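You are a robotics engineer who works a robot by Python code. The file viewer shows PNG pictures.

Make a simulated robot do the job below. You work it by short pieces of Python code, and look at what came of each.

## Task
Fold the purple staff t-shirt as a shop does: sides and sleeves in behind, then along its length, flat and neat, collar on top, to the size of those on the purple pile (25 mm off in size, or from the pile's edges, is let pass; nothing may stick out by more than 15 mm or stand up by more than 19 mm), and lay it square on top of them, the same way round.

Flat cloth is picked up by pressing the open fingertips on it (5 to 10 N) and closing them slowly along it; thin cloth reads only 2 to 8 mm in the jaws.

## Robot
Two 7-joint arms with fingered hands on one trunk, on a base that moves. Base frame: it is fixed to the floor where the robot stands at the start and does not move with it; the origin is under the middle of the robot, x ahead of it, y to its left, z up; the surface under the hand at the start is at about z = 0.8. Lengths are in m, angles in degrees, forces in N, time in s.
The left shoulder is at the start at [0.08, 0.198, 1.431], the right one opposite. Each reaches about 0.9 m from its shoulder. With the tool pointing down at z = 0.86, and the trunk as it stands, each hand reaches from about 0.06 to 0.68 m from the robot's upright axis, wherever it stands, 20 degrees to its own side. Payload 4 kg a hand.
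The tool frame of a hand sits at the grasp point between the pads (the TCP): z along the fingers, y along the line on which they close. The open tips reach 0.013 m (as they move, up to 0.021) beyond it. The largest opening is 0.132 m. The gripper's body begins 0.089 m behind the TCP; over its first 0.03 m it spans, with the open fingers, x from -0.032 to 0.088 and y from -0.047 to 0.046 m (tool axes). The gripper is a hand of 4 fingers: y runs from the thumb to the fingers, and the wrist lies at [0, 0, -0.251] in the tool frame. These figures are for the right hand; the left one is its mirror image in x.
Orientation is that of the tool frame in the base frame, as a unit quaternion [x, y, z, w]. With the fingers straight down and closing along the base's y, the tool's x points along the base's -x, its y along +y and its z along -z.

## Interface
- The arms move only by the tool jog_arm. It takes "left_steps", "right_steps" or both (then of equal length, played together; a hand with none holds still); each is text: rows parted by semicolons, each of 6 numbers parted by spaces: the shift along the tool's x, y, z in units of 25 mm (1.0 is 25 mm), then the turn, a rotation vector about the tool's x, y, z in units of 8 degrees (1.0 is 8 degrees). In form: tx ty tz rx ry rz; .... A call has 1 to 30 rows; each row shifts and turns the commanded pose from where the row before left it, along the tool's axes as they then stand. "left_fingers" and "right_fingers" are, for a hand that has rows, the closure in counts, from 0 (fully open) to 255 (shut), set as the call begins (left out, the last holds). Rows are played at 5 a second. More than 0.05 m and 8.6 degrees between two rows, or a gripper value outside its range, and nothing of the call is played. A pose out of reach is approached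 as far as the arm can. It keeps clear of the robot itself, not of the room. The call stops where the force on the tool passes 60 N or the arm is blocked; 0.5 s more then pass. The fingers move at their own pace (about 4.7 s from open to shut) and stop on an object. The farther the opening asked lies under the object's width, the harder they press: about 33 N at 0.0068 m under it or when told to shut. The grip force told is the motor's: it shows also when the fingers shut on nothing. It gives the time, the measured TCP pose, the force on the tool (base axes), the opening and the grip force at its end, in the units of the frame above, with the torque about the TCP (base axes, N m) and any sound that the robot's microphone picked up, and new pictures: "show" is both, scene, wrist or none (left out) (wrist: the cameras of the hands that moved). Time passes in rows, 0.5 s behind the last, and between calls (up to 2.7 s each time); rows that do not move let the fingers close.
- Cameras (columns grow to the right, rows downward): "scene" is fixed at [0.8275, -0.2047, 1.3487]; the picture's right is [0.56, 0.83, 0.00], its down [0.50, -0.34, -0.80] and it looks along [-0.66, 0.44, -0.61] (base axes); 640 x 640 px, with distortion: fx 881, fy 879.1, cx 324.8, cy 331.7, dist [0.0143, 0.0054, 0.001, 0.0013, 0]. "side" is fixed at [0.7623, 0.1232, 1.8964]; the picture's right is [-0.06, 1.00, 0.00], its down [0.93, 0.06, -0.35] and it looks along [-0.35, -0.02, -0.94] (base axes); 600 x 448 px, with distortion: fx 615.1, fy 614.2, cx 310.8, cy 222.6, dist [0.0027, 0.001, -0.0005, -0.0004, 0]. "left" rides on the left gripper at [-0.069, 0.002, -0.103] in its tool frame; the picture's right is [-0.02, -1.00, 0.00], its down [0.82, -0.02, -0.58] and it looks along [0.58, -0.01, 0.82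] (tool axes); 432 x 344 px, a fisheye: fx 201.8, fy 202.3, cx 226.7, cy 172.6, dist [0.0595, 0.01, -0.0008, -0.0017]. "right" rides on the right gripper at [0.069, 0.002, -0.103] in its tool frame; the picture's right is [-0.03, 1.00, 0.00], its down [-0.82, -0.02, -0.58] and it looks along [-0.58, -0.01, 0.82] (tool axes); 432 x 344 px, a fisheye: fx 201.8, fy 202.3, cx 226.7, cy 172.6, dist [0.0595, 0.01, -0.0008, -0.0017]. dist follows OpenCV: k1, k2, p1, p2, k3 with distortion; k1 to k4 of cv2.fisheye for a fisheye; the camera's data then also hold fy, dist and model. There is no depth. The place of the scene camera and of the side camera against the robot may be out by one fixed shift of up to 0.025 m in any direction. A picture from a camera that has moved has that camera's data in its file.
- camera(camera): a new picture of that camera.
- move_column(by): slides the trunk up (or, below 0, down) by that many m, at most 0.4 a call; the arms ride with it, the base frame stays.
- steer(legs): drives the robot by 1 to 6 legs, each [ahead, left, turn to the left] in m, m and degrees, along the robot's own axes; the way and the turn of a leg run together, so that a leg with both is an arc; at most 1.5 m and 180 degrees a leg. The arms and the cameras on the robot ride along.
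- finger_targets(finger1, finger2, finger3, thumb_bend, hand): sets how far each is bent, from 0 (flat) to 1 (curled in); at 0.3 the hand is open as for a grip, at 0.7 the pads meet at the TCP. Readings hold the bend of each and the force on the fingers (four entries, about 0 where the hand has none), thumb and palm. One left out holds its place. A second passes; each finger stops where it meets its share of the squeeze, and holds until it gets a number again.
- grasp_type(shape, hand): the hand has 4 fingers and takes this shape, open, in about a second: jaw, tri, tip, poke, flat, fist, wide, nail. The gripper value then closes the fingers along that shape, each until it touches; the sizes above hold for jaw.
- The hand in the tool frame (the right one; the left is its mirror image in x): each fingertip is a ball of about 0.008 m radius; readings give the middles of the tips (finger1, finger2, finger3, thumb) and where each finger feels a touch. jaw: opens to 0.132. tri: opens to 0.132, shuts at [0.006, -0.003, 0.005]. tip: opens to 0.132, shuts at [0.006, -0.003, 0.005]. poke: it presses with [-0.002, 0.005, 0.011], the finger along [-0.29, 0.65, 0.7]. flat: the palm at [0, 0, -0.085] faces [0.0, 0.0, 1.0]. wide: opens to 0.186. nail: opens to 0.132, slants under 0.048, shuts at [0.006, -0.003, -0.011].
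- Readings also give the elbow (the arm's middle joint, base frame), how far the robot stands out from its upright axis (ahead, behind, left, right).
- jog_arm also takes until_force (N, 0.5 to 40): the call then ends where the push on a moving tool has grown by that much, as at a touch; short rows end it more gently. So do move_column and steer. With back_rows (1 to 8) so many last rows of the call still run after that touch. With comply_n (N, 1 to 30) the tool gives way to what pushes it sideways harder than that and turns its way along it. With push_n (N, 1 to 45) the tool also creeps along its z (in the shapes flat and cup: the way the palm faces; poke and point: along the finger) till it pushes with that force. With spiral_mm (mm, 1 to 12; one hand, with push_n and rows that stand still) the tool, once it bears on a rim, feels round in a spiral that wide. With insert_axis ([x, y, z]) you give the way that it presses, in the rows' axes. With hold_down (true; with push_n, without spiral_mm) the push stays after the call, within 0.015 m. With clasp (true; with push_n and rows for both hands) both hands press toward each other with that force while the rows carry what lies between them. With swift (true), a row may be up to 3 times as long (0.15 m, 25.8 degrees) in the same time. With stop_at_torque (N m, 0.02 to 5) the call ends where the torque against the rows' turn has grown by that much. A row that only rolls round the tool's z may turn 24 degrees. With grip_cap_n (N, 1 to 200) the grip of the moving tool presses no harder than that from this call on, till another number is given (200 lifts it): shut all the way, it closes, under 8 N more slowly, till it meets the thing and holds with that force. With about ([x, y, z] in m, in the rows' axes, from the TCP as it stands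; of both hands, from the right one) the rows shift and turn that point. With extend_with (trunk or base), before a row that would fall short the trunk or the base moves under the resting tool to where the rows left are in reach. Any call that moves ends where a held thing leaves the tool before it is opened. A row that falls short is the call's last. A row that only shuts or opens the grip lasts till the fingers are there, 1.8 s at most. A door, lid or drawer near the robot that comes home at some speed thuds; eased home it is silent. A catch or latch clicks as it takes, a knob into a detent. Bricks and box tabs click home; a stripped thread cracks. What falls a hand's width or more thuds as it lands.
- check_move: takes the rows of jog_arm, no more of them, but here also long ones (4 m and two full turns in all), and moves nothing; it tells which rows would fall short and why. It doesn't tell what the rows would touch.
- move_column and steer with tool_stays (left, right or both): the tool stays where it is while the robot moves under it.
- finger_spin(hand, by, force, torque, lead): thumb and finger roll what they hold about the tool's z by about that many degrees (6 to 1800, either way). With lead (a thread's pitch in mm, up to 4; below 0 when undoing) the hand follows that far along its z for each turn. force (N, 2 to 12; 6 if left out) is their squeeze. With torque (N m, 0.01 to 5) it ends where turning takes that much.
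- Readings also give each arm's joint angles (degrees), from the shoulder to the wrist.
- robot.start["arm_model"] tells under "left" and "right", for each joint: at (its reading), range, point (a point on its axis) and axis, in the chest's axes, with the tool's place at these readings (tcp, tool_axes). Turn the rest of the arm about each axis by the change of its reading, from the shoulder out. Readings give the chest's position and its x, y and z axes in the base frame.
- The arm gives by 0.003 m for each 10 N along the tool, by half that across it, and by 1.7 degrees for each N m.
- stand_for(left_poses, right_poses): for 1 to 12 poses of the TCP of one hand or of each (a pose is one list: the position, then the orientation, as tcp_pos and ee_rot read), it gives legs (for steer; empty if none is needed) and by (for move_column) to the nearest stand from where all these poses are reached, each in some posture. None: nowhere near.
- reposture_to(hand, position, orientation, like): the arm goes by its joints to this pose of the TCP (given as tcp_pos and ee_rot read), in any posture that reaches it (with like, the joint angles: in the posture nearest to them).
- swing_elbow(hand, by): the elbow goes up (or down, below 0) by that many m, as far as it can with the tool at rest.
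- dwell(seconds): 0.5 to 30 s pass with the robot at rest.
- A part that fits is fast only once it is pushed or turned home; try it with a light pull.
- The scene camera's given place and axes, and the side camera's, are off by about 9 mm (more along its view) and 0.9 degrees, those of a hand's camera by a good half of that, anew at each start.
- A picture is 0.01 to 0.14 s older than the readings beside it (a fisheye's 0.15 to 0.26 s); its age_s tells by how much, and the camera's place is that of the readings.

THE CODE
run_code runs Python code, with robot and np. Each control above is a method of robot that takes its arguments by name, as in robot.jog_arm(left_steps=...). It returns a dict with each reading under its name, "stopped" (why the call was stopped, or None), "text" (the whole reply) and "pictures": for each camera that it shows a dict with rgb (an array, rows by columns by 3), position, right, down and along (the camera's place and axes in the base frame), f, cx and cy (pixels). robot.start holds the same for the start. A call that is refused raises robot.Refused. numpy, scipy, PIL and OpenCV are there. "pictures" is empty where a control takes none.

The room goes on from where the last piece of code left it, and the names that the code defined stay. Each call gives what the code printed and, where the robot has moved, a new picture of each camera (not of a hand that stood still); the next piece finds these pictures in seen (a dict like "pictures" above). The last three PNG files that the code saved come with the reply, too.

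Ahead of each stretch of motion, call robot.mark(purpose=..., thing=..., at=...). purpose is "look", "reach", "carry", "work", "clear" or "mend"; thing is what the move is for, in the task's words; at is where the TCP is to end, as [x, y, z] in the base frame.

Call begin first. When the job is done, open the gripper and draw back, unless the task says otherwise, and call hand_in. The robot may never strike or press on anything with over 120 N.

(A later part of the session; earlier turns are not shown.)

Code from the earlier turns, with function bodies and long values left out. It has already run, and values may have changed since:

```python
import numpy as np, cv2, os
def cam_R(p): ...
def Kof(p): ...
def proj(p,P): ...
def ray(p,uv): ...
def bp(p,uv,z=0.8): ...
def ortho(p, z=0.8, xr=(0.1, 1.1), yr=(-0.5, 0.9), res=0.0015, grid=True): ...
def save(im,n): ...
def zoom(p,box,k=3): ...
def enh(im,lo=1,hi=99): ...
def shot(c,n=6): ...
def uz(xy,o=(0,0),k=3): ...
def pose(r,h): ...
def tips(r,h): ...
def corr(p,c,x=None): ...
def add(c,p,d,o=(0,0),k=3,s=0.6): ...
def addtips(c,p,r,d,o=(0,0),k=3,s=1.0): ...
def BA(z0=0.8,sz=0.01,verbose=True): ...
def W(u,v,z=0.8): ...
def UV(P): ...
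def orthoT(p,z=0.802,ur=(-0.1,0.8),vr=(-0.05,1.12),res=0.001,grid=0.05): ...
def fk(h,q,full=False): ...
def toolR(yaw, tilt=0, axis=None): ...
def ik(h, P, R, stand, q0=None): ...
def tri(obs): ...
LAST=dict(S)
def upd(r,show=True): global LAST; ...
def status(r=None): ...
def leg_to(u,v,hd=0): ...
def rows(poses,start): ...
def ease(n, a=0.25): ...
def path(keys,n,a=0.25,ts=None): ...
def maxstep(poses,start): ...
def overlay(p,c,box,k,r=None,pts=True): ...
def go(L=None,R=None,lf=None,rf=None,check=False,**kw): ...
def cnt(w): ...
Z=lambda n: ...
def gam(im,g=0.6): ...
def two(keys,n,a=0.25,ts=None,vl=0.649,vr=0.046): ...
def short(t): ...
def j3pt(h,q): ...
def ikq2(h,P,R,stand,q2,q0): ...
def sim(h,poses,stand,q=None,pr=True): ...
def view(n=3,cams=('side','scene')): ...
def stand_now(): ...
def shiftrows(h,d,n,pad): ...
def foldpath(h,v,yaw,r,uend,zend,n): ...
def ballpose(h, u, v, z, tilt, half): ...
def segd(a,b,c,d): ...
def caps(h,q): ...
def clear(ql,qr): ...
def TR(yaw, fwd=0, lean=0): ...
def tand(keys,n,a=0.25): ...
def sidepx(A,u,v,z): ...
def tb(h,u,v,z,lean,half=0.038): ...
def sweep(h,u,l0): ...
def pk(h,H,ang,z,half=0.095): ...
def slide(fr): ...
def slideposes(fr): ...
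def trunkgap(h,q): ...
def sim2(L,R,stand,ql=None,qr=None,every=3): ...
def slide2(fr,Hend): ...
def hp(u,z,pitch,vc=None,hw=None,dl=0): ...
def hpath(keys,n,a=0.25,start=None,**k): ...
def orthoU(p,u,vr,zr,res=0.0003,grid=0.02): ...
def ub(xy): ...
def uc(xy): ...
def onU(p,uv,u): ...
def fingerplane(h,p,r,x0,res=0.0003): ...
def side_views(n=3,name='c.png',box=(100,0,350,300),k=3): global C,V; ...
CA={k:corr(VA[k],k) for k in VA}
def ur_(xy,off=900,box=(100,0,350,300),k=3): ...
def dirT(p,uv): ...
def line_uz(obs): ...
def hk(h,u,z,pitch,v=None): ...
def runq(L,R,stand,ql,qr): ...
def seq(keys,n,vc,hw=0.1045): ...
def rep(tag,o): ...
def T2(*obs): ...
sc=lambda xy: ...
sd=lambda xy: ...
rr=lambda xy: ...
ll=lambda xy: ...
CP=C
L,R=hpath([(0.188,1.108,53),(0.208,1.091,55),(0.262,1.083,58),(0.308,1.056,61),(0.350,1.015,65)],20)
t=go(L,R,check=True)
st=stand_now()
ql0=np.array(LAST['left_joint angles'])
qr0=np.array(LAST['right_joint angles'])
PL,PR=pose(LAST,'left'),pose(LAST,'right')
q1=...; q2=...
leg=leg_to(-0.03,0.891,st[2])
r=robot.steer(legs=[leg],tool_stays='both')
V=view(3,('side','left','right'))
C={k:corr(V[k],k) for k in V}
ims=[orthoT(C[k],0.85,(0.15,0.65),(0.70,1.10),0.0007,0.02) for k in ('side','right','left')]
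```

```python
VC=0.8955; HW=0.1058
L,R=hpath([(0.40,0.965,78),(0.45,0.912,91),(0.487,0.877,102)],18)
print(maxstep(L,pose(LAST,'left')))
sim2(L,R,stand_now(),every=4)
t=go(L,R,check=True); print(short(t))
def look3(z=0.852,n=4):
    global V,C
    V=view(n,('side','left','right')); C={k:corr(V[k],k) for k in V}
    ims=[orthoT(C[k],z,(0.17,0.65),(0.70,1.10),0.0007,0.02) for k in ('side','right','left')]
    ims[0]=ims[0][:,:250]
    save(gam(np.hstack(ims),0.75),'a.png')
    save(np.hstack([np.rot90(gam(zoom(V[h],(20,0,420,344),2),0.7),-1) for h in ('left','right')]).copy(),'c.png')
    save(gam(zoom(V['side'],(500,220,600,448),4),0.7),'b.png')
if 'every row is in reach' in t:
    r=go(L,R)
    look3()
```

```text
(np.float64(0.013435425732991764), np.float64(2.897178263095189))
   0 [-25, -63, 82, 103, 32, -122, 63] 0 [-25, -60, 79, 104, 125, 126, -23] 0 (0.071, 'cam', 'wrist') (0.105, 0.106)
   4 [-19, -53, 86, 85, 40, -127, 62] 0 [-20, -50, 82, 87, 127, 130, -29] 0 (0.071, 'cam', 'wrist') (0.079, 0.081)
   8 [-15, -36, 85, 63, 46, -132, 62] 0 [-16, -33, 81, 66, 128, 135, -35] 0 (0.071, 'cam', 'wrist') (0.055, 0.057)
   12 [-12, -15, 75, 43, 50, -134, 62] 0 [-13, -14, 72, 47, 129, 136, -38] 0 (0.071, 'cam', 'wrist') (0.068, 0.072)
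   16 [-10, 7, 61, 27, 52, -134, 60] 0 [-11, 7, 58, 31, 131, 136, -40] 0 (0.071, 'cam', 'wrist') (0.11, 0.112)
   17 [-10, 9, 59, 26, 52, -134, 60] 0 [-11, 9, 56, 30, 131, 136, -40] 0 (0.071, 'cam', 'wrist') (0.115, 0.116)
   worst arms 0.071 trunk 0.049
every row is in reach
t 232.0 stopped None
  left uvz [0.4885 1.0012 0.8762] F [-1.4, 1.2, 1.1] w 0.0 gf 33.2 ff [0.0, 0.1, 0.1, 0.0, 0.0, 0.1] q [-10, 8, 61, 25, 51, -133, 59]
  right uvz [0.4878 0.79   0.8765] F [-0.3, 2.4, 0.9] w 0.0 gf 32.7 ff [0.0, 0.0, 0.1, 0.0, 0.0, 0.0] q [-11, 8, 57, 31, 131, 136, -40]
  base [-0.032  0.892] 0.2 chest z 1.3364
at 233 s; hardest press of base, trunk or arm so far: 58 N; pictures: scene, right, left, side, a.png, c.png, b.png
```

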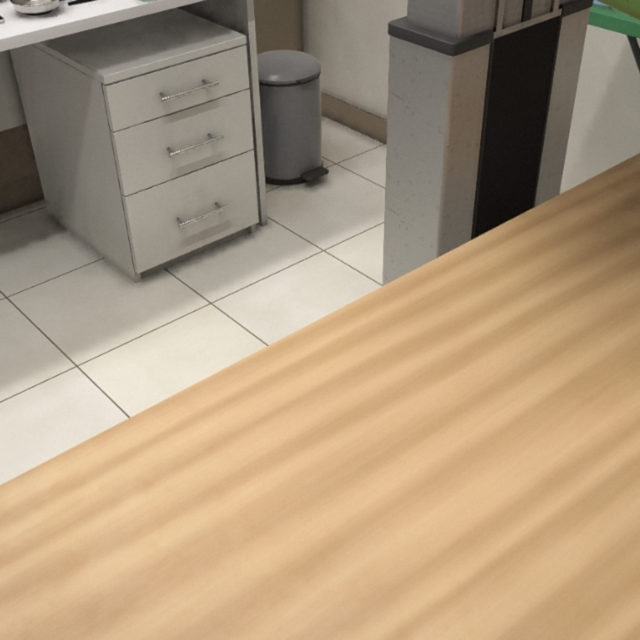

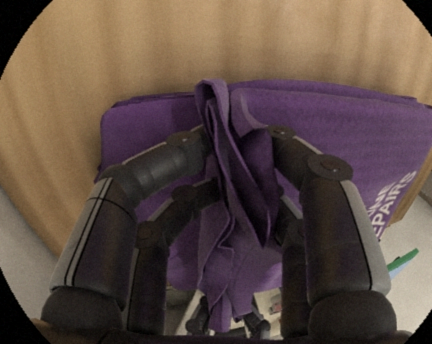

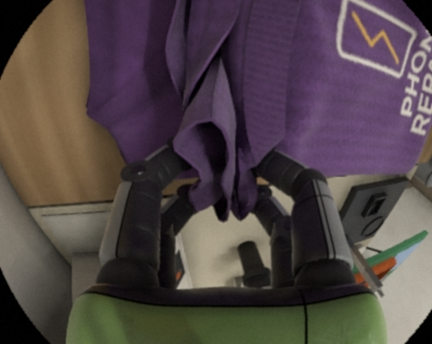

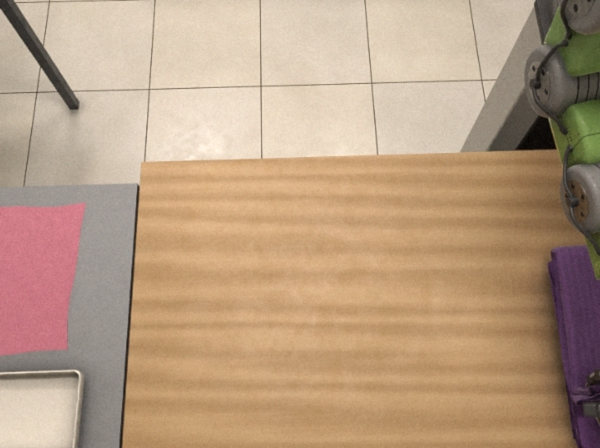

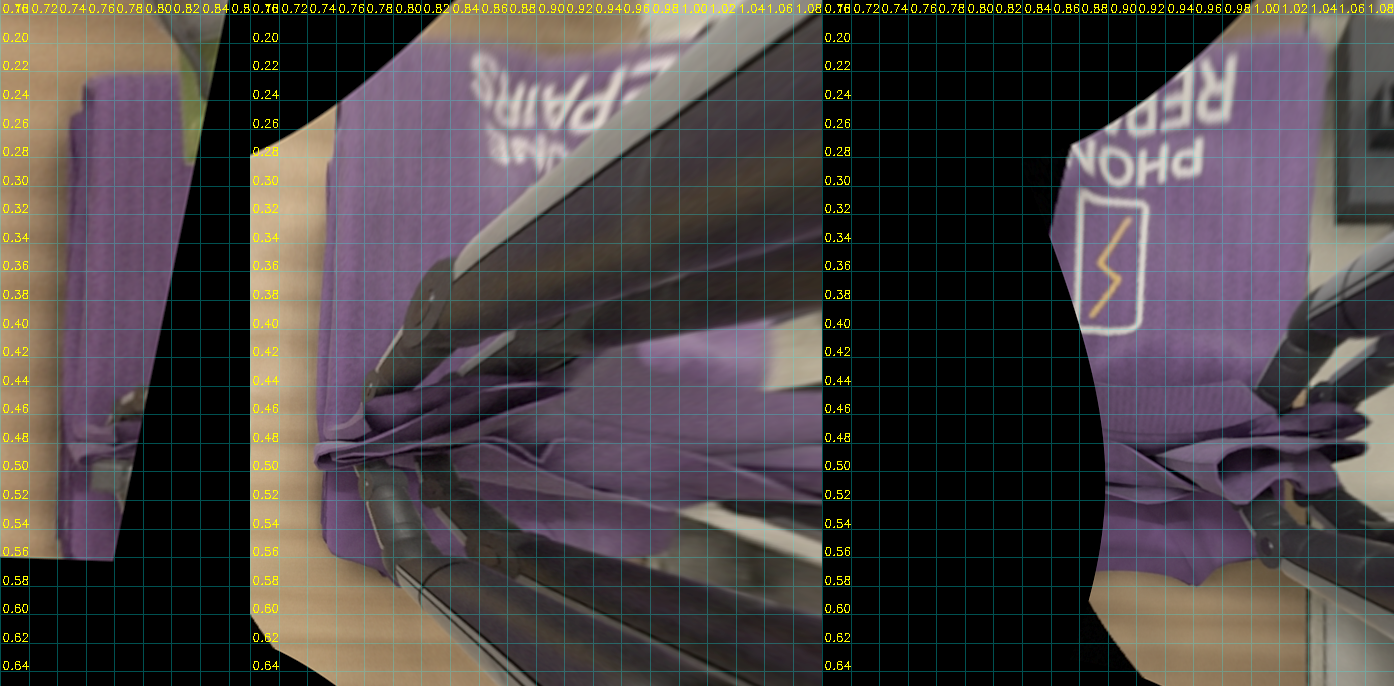

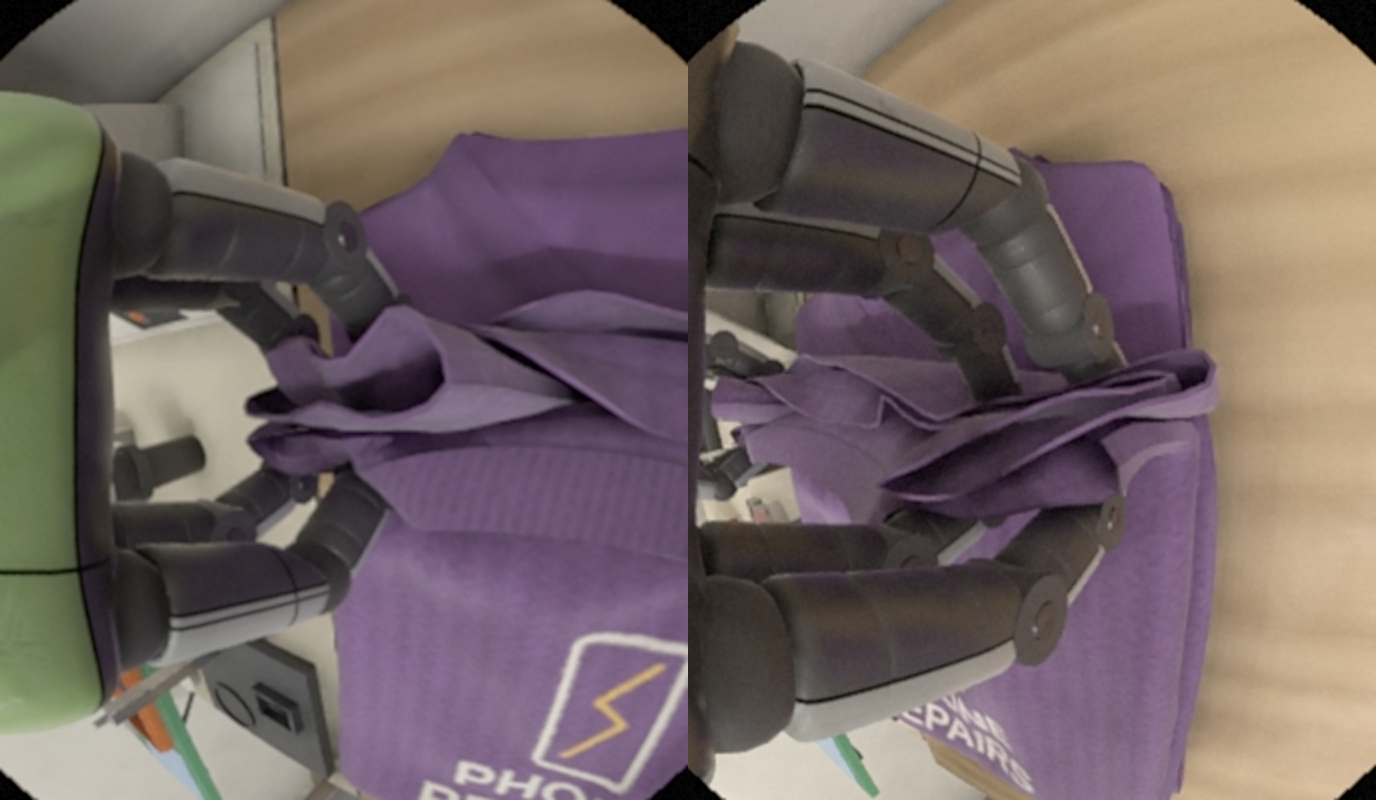

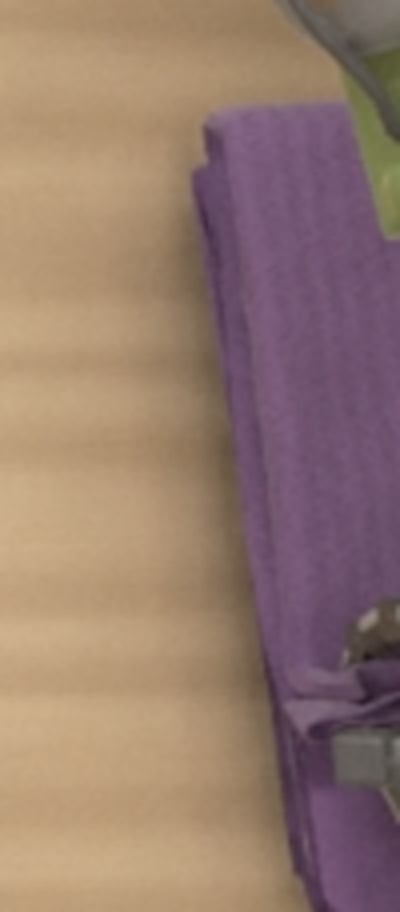

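```python
V=view(8,('side','left','right')); C={k:corr(V[k],k) for k in V}; VQ=V; CQ=C
save(np.rot90(gam(zoom(V['left'],(140,0,432,260),4),0.65),-1).copy(),'a.png')
save(np.rot90(gam(zoom(V['right'],(150,60,432,344),4),0.65),-1).copy(),'b.png')
save(gam(zoom(V['side'],(540,230,600,448),5),0.65),'c.png')
print({k:np.round(UV(C[k]['position']),4) for k in C})
```

```text
{'side': array([0.5573, 0.3116, 1.9007]), 'left': array([0.5126, 0.926 , 0.9852]), 'right': array([0.5036, 0.7258, 0.9732])}
at 236 s; hardest press of base, trunk or arm so far: 58 N; pictures: a.png, b.png, c.png
```

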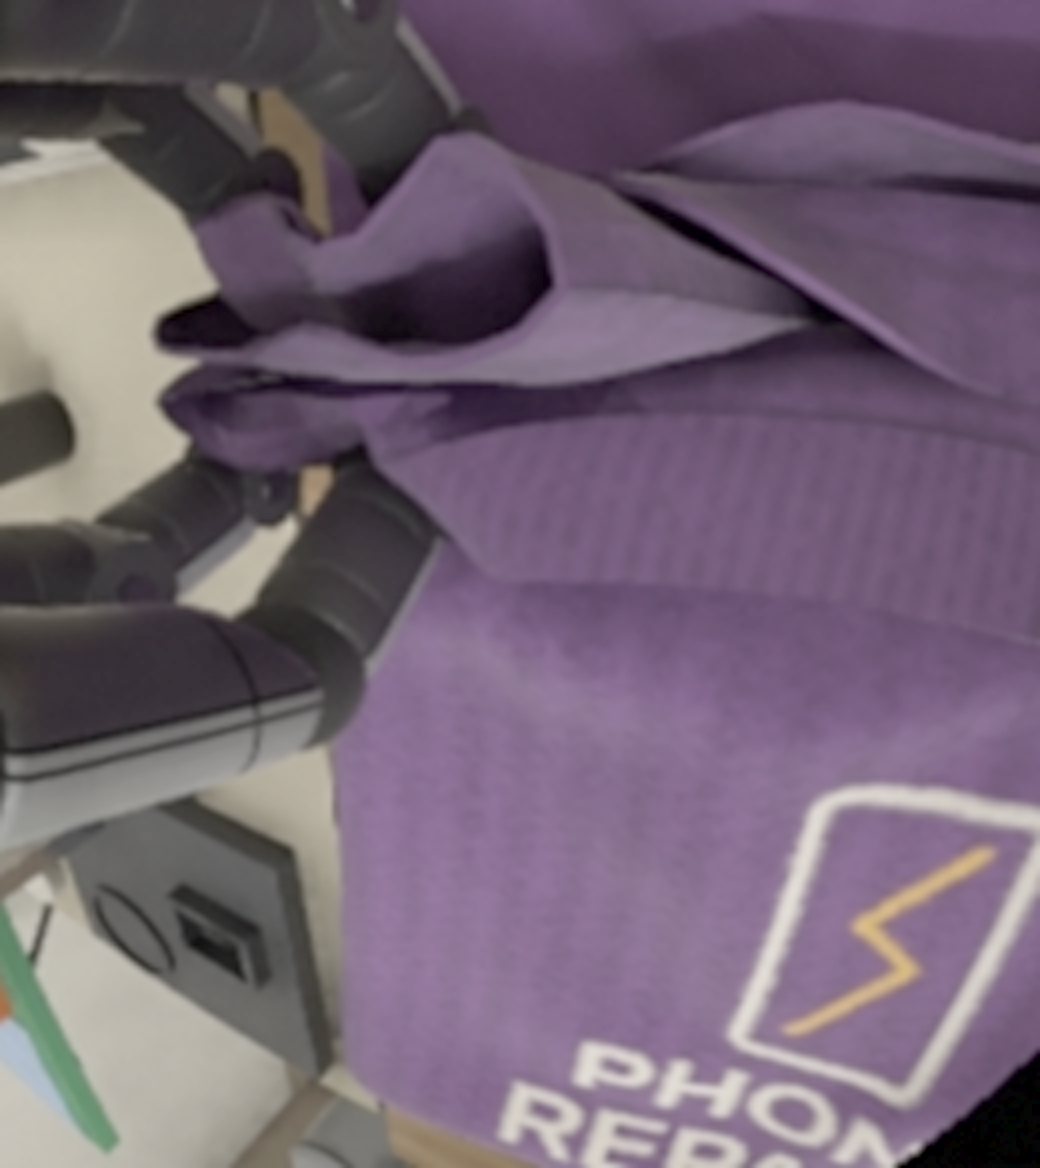

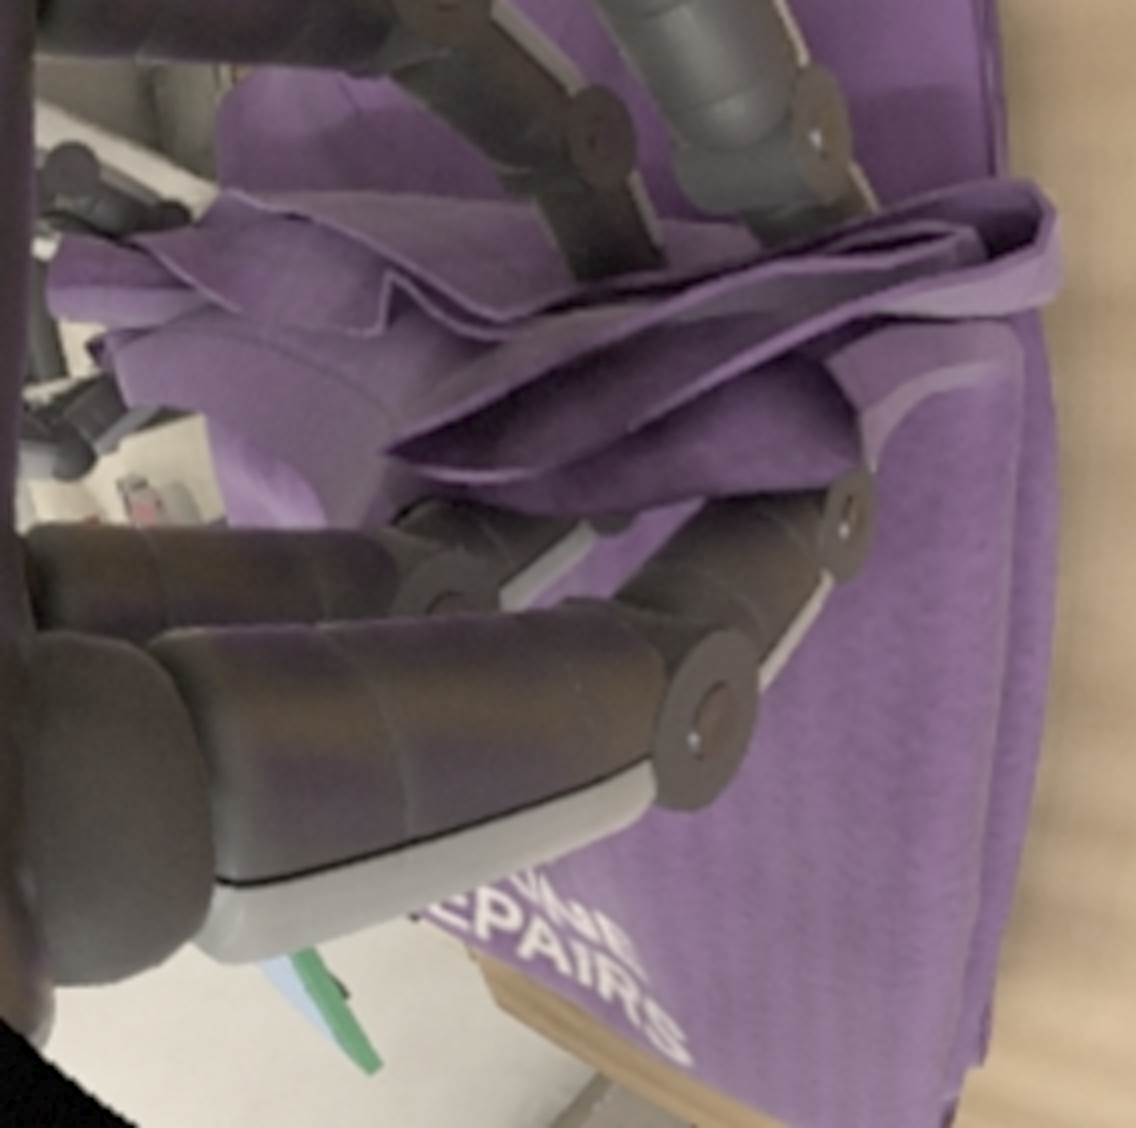

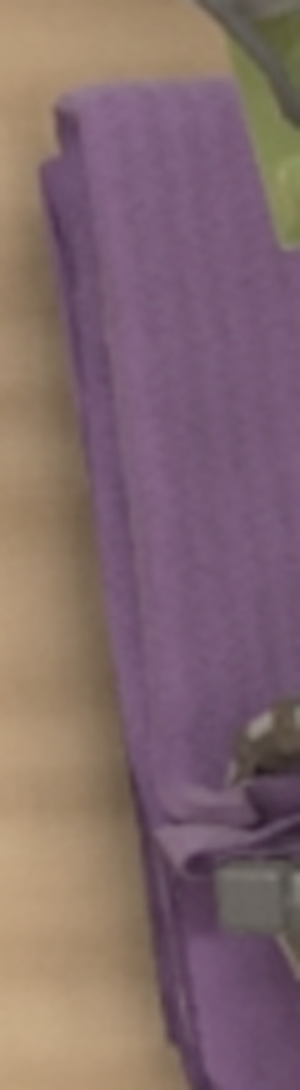

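```python
rr=lambda xy: ur_(xy,0,(150,60,432,344),4); ll=lambda xy: ur_(xy,0,(140,0,432,260),4); sd=lambda xy: uz(xy,(540,230),5)
print('hem corner far',T2((C['right'],rr((1030,182))),(C['side'],sd((188,873)))))
print('hem corner near',T2((C['right'],rr((1052,295))),(C['side'],sd((157,832)))))
print('chest edge at pinch',T2((C['right'],rr((1020,345))),(C['side'],sd((160,805)))))
print('shoulder corner',T2((C['right'],rr((862,425))),(C['side'],sd((243,790)))))
print('pile corner',T2((C['right'],rr((985,1065))),(C['side'],sd((42,165)))))
print('collar tip L',T2((C['right'],rr((130,405))),(C['left'],ll((490,578)))))
print('E of PHONE',)
for nm,xy in {'fold L corner':(350,1085),'fold mid':(530,1165),'R top':(515,1088),'left edge mid':(338,800),'logo tl':(820,800),'logo bl':(735,1040)}.items():
    print(nm,[np.round(UV(np.array(bp(C['left'],ll(xy),z)).reshape(3)),3).tolist() for z in (0.85,0.86,0.87)])
for nm,xy in {'fold':(790,1125),'fold2':(470,945),'S end':(690,1060),'edge':(1005,700),'hem edge':(1055,500)}.items():
    print(nm,[np.round(UV(np.array(bp(C['right'],rr(xy),z)).reshape(3)),3).tolist() for z in (0.84,0.85,0.86,0.87)])
for nm,xy in {'fold':(150,80),'corner':(60,95)}.items():
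    print(nm,[np.round(UV(np.array(bp(C['side'],sd(xy),z)).reshape(3)),3).tolist() for z in (0.84,0.85,0.86,0.87)])
```

```text
hem corner far (array([0.4981, 0.7417, 0.8856]), [[3.2, -0.5], [0.2, 0.9]])
hem corner near (array([0.4822, 0.7449, 0.8595]), [[0.5, 0.2], [-0.1, 0.2]])
chest edge at pinch (array([0.4727, 0.7521, 0.8486]), [[0.1, 0.1], [-0.0, 0.0]])
shoulder corner (array([0.4719, 0.7642, 0.8856]), [[-0.0, -0.0], [0.0, -0.0]])
pile corner (array([0.2451, 0.7587, 0.8302]), [[0.1, 0.5], [-0.3, 0.1]])
collar tip L (array([0.4687, 0.9638, 0.9082]), [[0.7, 0.2], [-1.6, -0.3]])
E of PHONE
fold L corner [[0.187, 1.055, 0.85], [0.211, 1.045, 0.86], [0.235, 1.036, 0.87]]
fold mid [[0.193, 0.978, 0.85], [0.216, 0.974, 0.86], [0.24, 0.971, 0.87]]
R top [[0.245, 0.986, 0.85], [0.265, 0.981, 0.86], [0.285, 0.977, 0.87]]
left edge mid [[0.354, 1.041, 0.85], [0.365, 1.032, 0.86], [0.377, 1.024, 0.87]]
logo tl [[0.396, 0.922, 0.85], [0.404, 0.922, 0.86], [0.413, 0.923, 0.87]]
logo bl [[0.311, 0.926, 0.85], [0.326, 0.926, 0.86], [0.341, 0.926, 0.87]]
fold [[0.168, 0.825, 0.84], [0.193, 0.818, 0.85], [0.218, 0.81, 0.86], [0.243, 0.803, 0.87]]
fold2 [[0.172, 0.998, 0.84], [0.197, 0.977, 0.85], [0.222, 0.957, 0.86], [0.247, 0.936, 0.87]]
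S end [[0.184, 0.868, 0.84], [0.208, 0.857, 0.85], [0.232, 0.846, 0.86], [0.256, 0.836, 0.87]]
edge [[0.398, 0.758, 0.84], [0.406, 0.755, 0.85], [0.414, 0.753, 0.86], [0.422, 0.75, 0.87]]
hem edge [[0.443, 0.749, 0.84], [0.447, 0.747, 0.85], [0.452, 0.745, 0.86], [0.457, 0.744, 0.87]]
fold [[0.217, 0.8, 0.84], [0.22, 0.796, 0.85], [0.223, 0.791, 0.86], [0.227, 0.786, 0.87]]
corner [[0.222, 0.766, 0.84], [0.225, 0.762, 0.85], [0.228, 0.758, 0.86], [0.231, 0.754, 0.87]]
at 236 s; hardest press of base, trunk or arm so far: 58 N; pictures: none, as the robot has not moved
```

```python
VC=0.9003; HW=0.1043
L,R=hpath([(0.5055,0.876,105)],6)
t=go(L,R,check=True); print(short(t))
if 'every row is in reach' in t:
    r=go(L,R)
    V=view(6,('side','left','right')); C={k:corr(V[k],k) for k in V}
    save(np.rot90(gam(zoom(V['left'],(140,0,432,260),4),0.65),-1).copy(),'a.png')
    save(np.rot90(gam(zoom(V['right'],(150,60,432,344),4),0.65),-1).copy(),'b.png')
    save(np.hstack([gam(zoom(V['side'],(540,230,600,448),5),0.65)]),'c.png')
```

```text
every row is in reach
t 237.6 stopped None
  left uvz [0.5058 1.0044 0.8759] F [-1.4, -0.7, -0.4] w 0.0 gf 32.6 ff [0.1, 0.0, 0.1, 0.0, 0.1, 0.0] q [-9, 18, 53, 20, 51, -132, 58]
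  right uvz [0.5062 0.7958 0.8763] F [-0.6, 0.2, 1.1] w 0.0 gf 33.8 ff [0.0, 0.0, 0.0, 0.0, 0.0, 0.1] q [-11, 19, 48, 24, 132, 135, -39]
  base [-0.032  0.892] 0.2 chest z 1.3364
at 238 s; hardest press of base, trunk or arm so far: 58 N; pictures: scene, right, left, side, a.png, b.png, c.png
```

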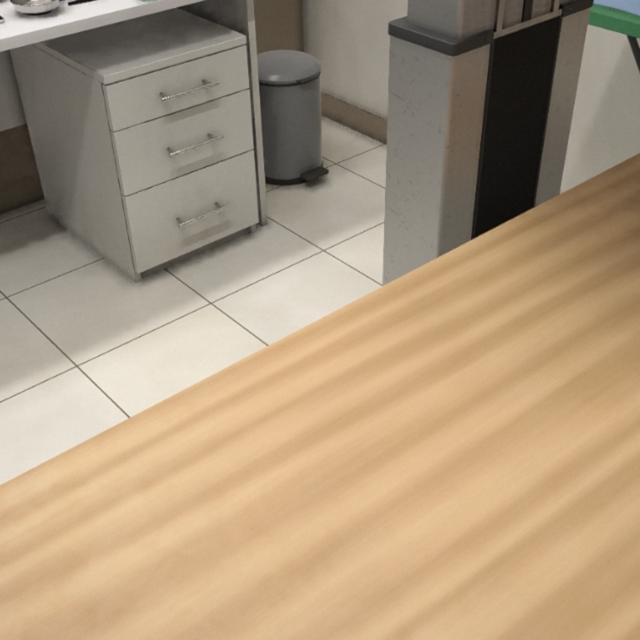

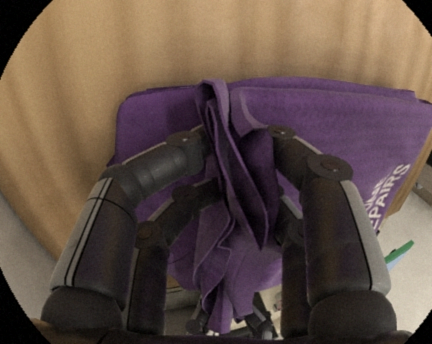

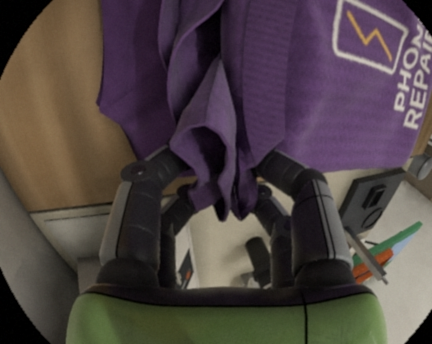

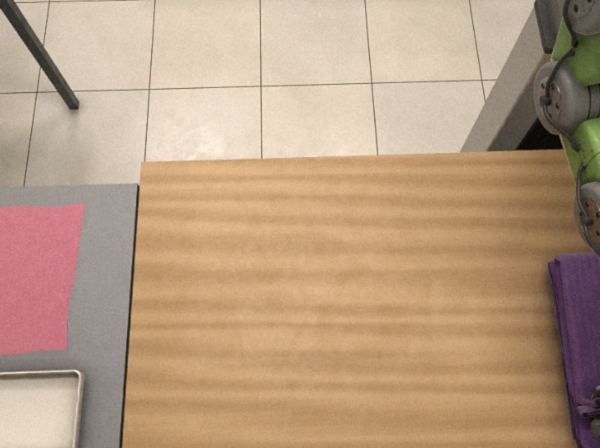

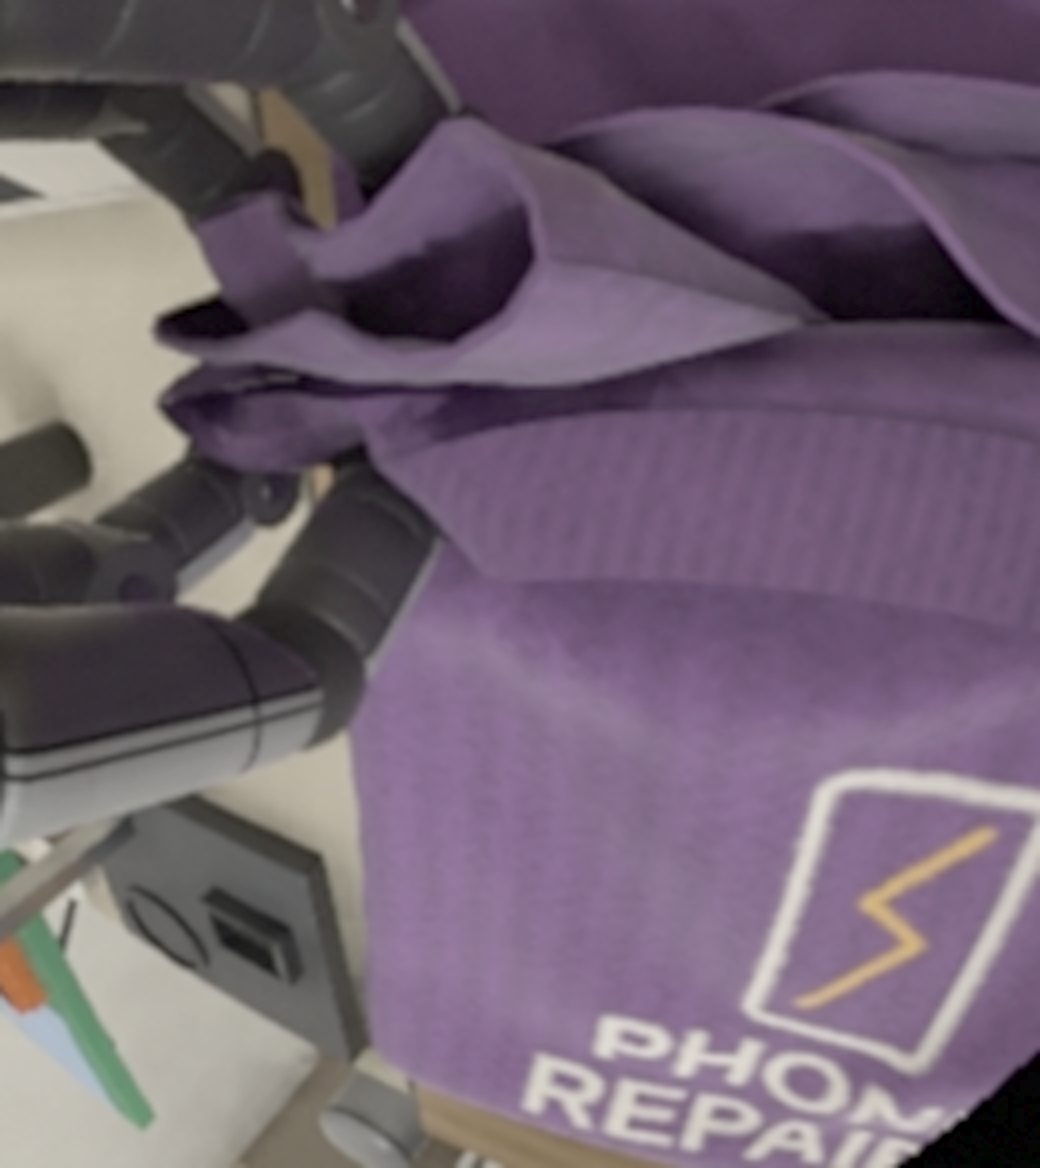

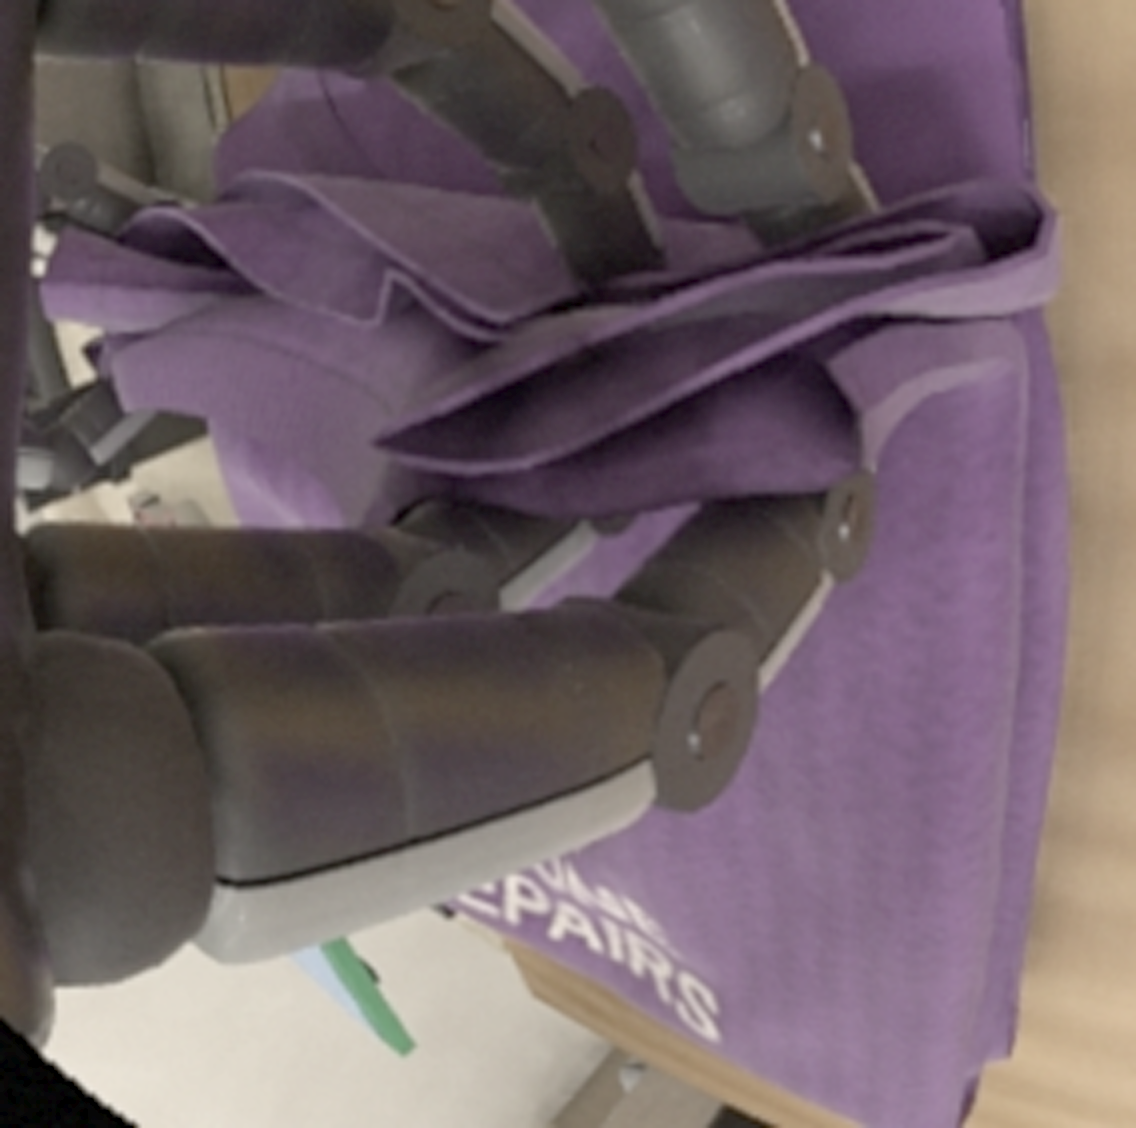

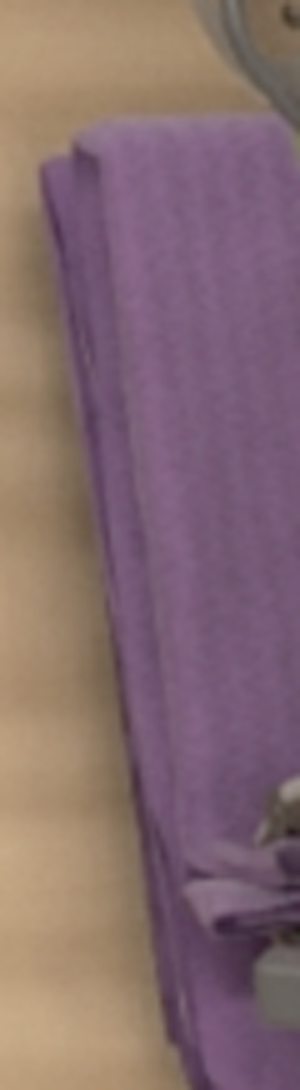

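```python
us=[0.5065,0.5085,0.512,0.518,0.525,0.532,0.540,0.548,0.556,0.563,0.569,0.573]
ps=np.interp(us,[0.506,0.573],[105,92]); zs=np.interp(us,[0.506,0.54,0.573],[0.876,0.876,0.879])
K=[hp(u,z,p) for u,z,p in zip(us,zs,ps)]; L=[k[0] for k in K]; R=[k[1] for k in K]
sim2(L,R,stand_now(),every=4)
t=go(L,R,check=True); print(short(t))
if 'every row is in reach' in t:
    robot.mark(purpose="clear", thing="folded purple t-shirt, collar end", at=[float(x) for x in L[-1][0]])
    r=go(L,R,lf=cnt(0.07),rf=cnt(0.07))
    look3()
```

```text
0 [-9, 20, 51, 19, 51, -132, 58] 0 [-11, 20, 47, 24, 133, 135, -39] 0 (0.068, 'cam', 'wrist') (0.137, 0.138)
   4 [-9, 21, 48, 22, 47, -128, 55] 0 [-11, 22, 44, 27, 135, 130, -36] 0 (0.068, 'cam', 'wrist') (0.139, 0.14)
   8 [-9, 23, 44, 26, 42, -121, 51] 0 [-11, 24, 41, 30, 138, 123, -32] 0 (0.068, 'cam', 'wrist') (0.143, 0.144)
   11 [-9, 24, 42, 27, 40, -117, 48] 0 [-11, 25, 39, 31, 140, 119, -30] 0 (0.068, 'cam', 'wrist') (0.145, 0.146)
   worst arms 0.068 trunk 0.137
every row is in reach
t 241.6 stopped None
  left uvz [0.5723 1.0054 0.8798] F [-0.9, 0.2, 0.5] w 0.0696 gf 0.1 ff [0.0, 0.0, 0.0, 0.0, 0.1, 0.0] q [-9, 22, 45, 27, 40, -118, 49]
  right uvz [0.5729 0.7957 0.8782] F [0.4, 1.0, 0.0] w 0.0697 gf 0.0 ff [0.1, 0.1, 0.0, 0.1, 0.0, 0.0] q [-11, 23, 40, 32, 139, 120, -30]
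  base [-0.032  0.892] 0.2 chest z 1.3364
at 242 s; hardest press of base, trunk or arm so far: 58 N; pictures: scene, right, left, side, a.png, c.png, b.png
```

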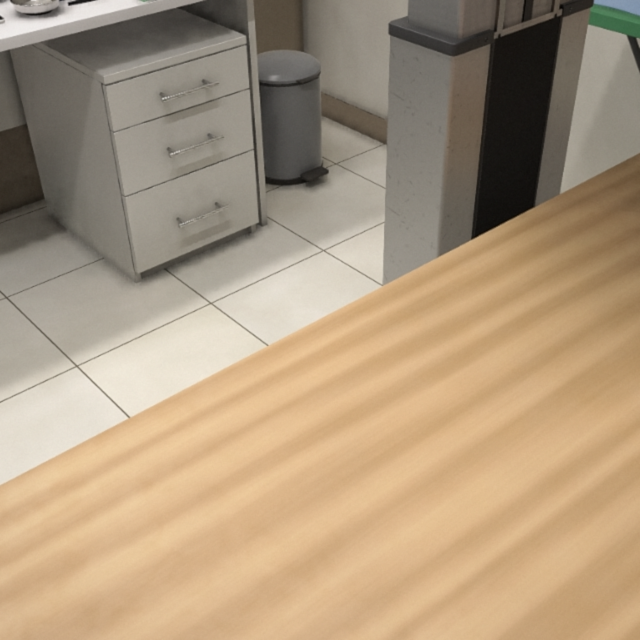

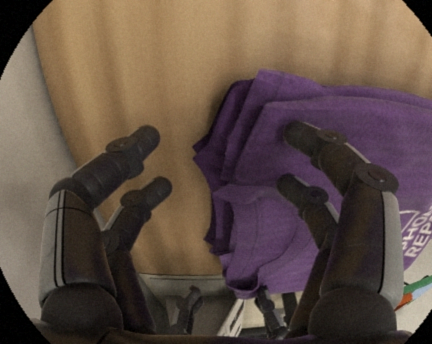

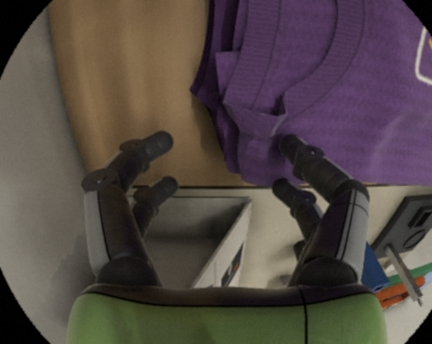

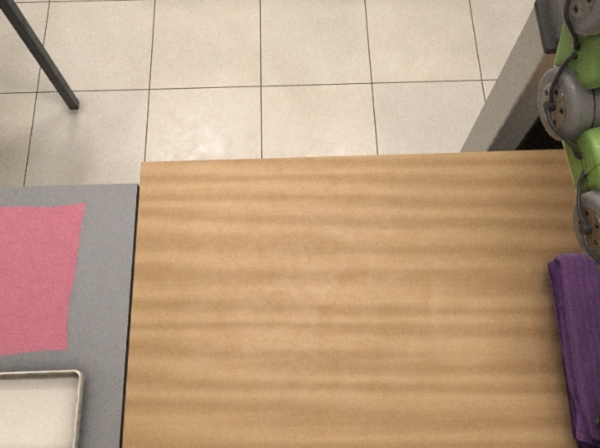

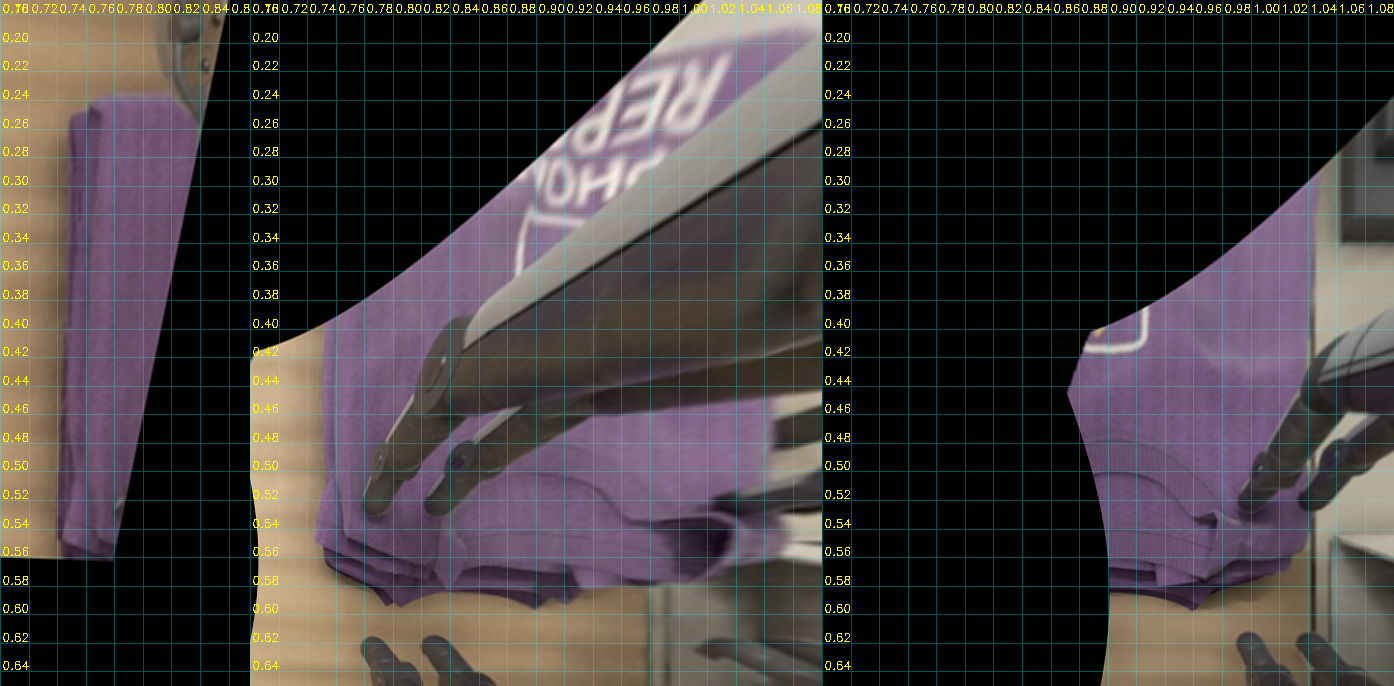

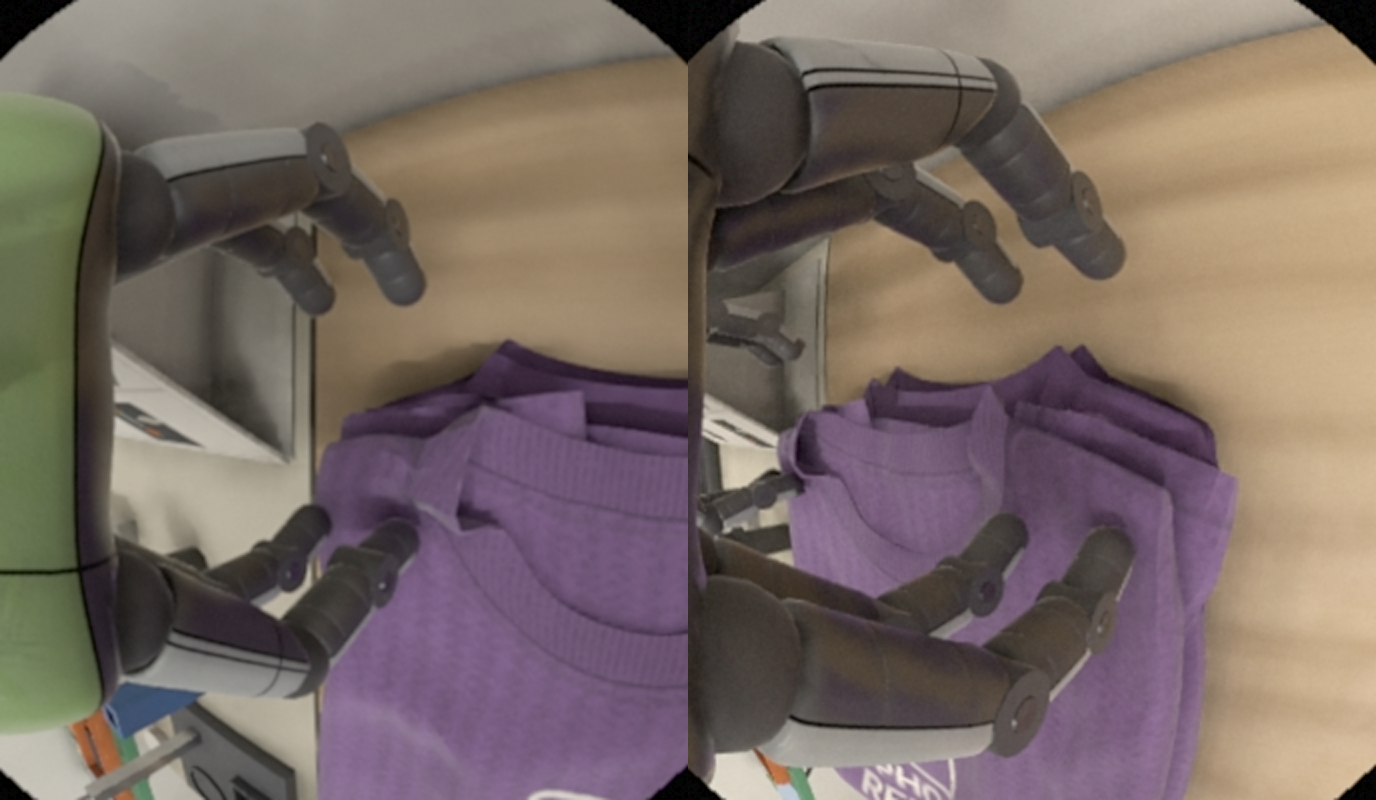

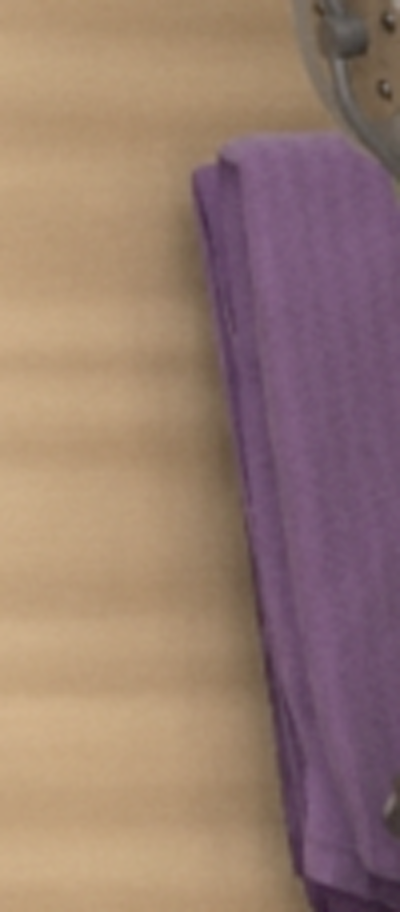

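```python
V=view(8,('side','left','right')); C={k:corr(V[k],k) for k in V}; VR=V; CR=C
save(np.rot90(gam(zoom(V['left'],(170,20,360,220),6),0.6),-1).copy(),'a.png')
save(np.rot90(gam(zoom(V['right'],(180,55,340,320),6),0.6),-1).copy(),'b.png')
for h in ('left','right'): print(h,np.round([UV(p) for p in tips(LAST,h)],4).tolist())
```

```text
left [[0.615, 0.9869, 0.8735], [0.616, 1.0235, 0.8726], [0.5293, 1.0233, 0.8772], [0.5298, 0.9872, 0.876]]
right [[0.5294, 0.7775, 0.8751], [0.5312, 0.8142, 0.8743], [0.6147, 0.8142, 0.8719], [0.6155, 0.7772, 0.8711]]
at 242 s; hardest press of base, trunk or arm so far: 58 N; pictures: a.png, b.png
```

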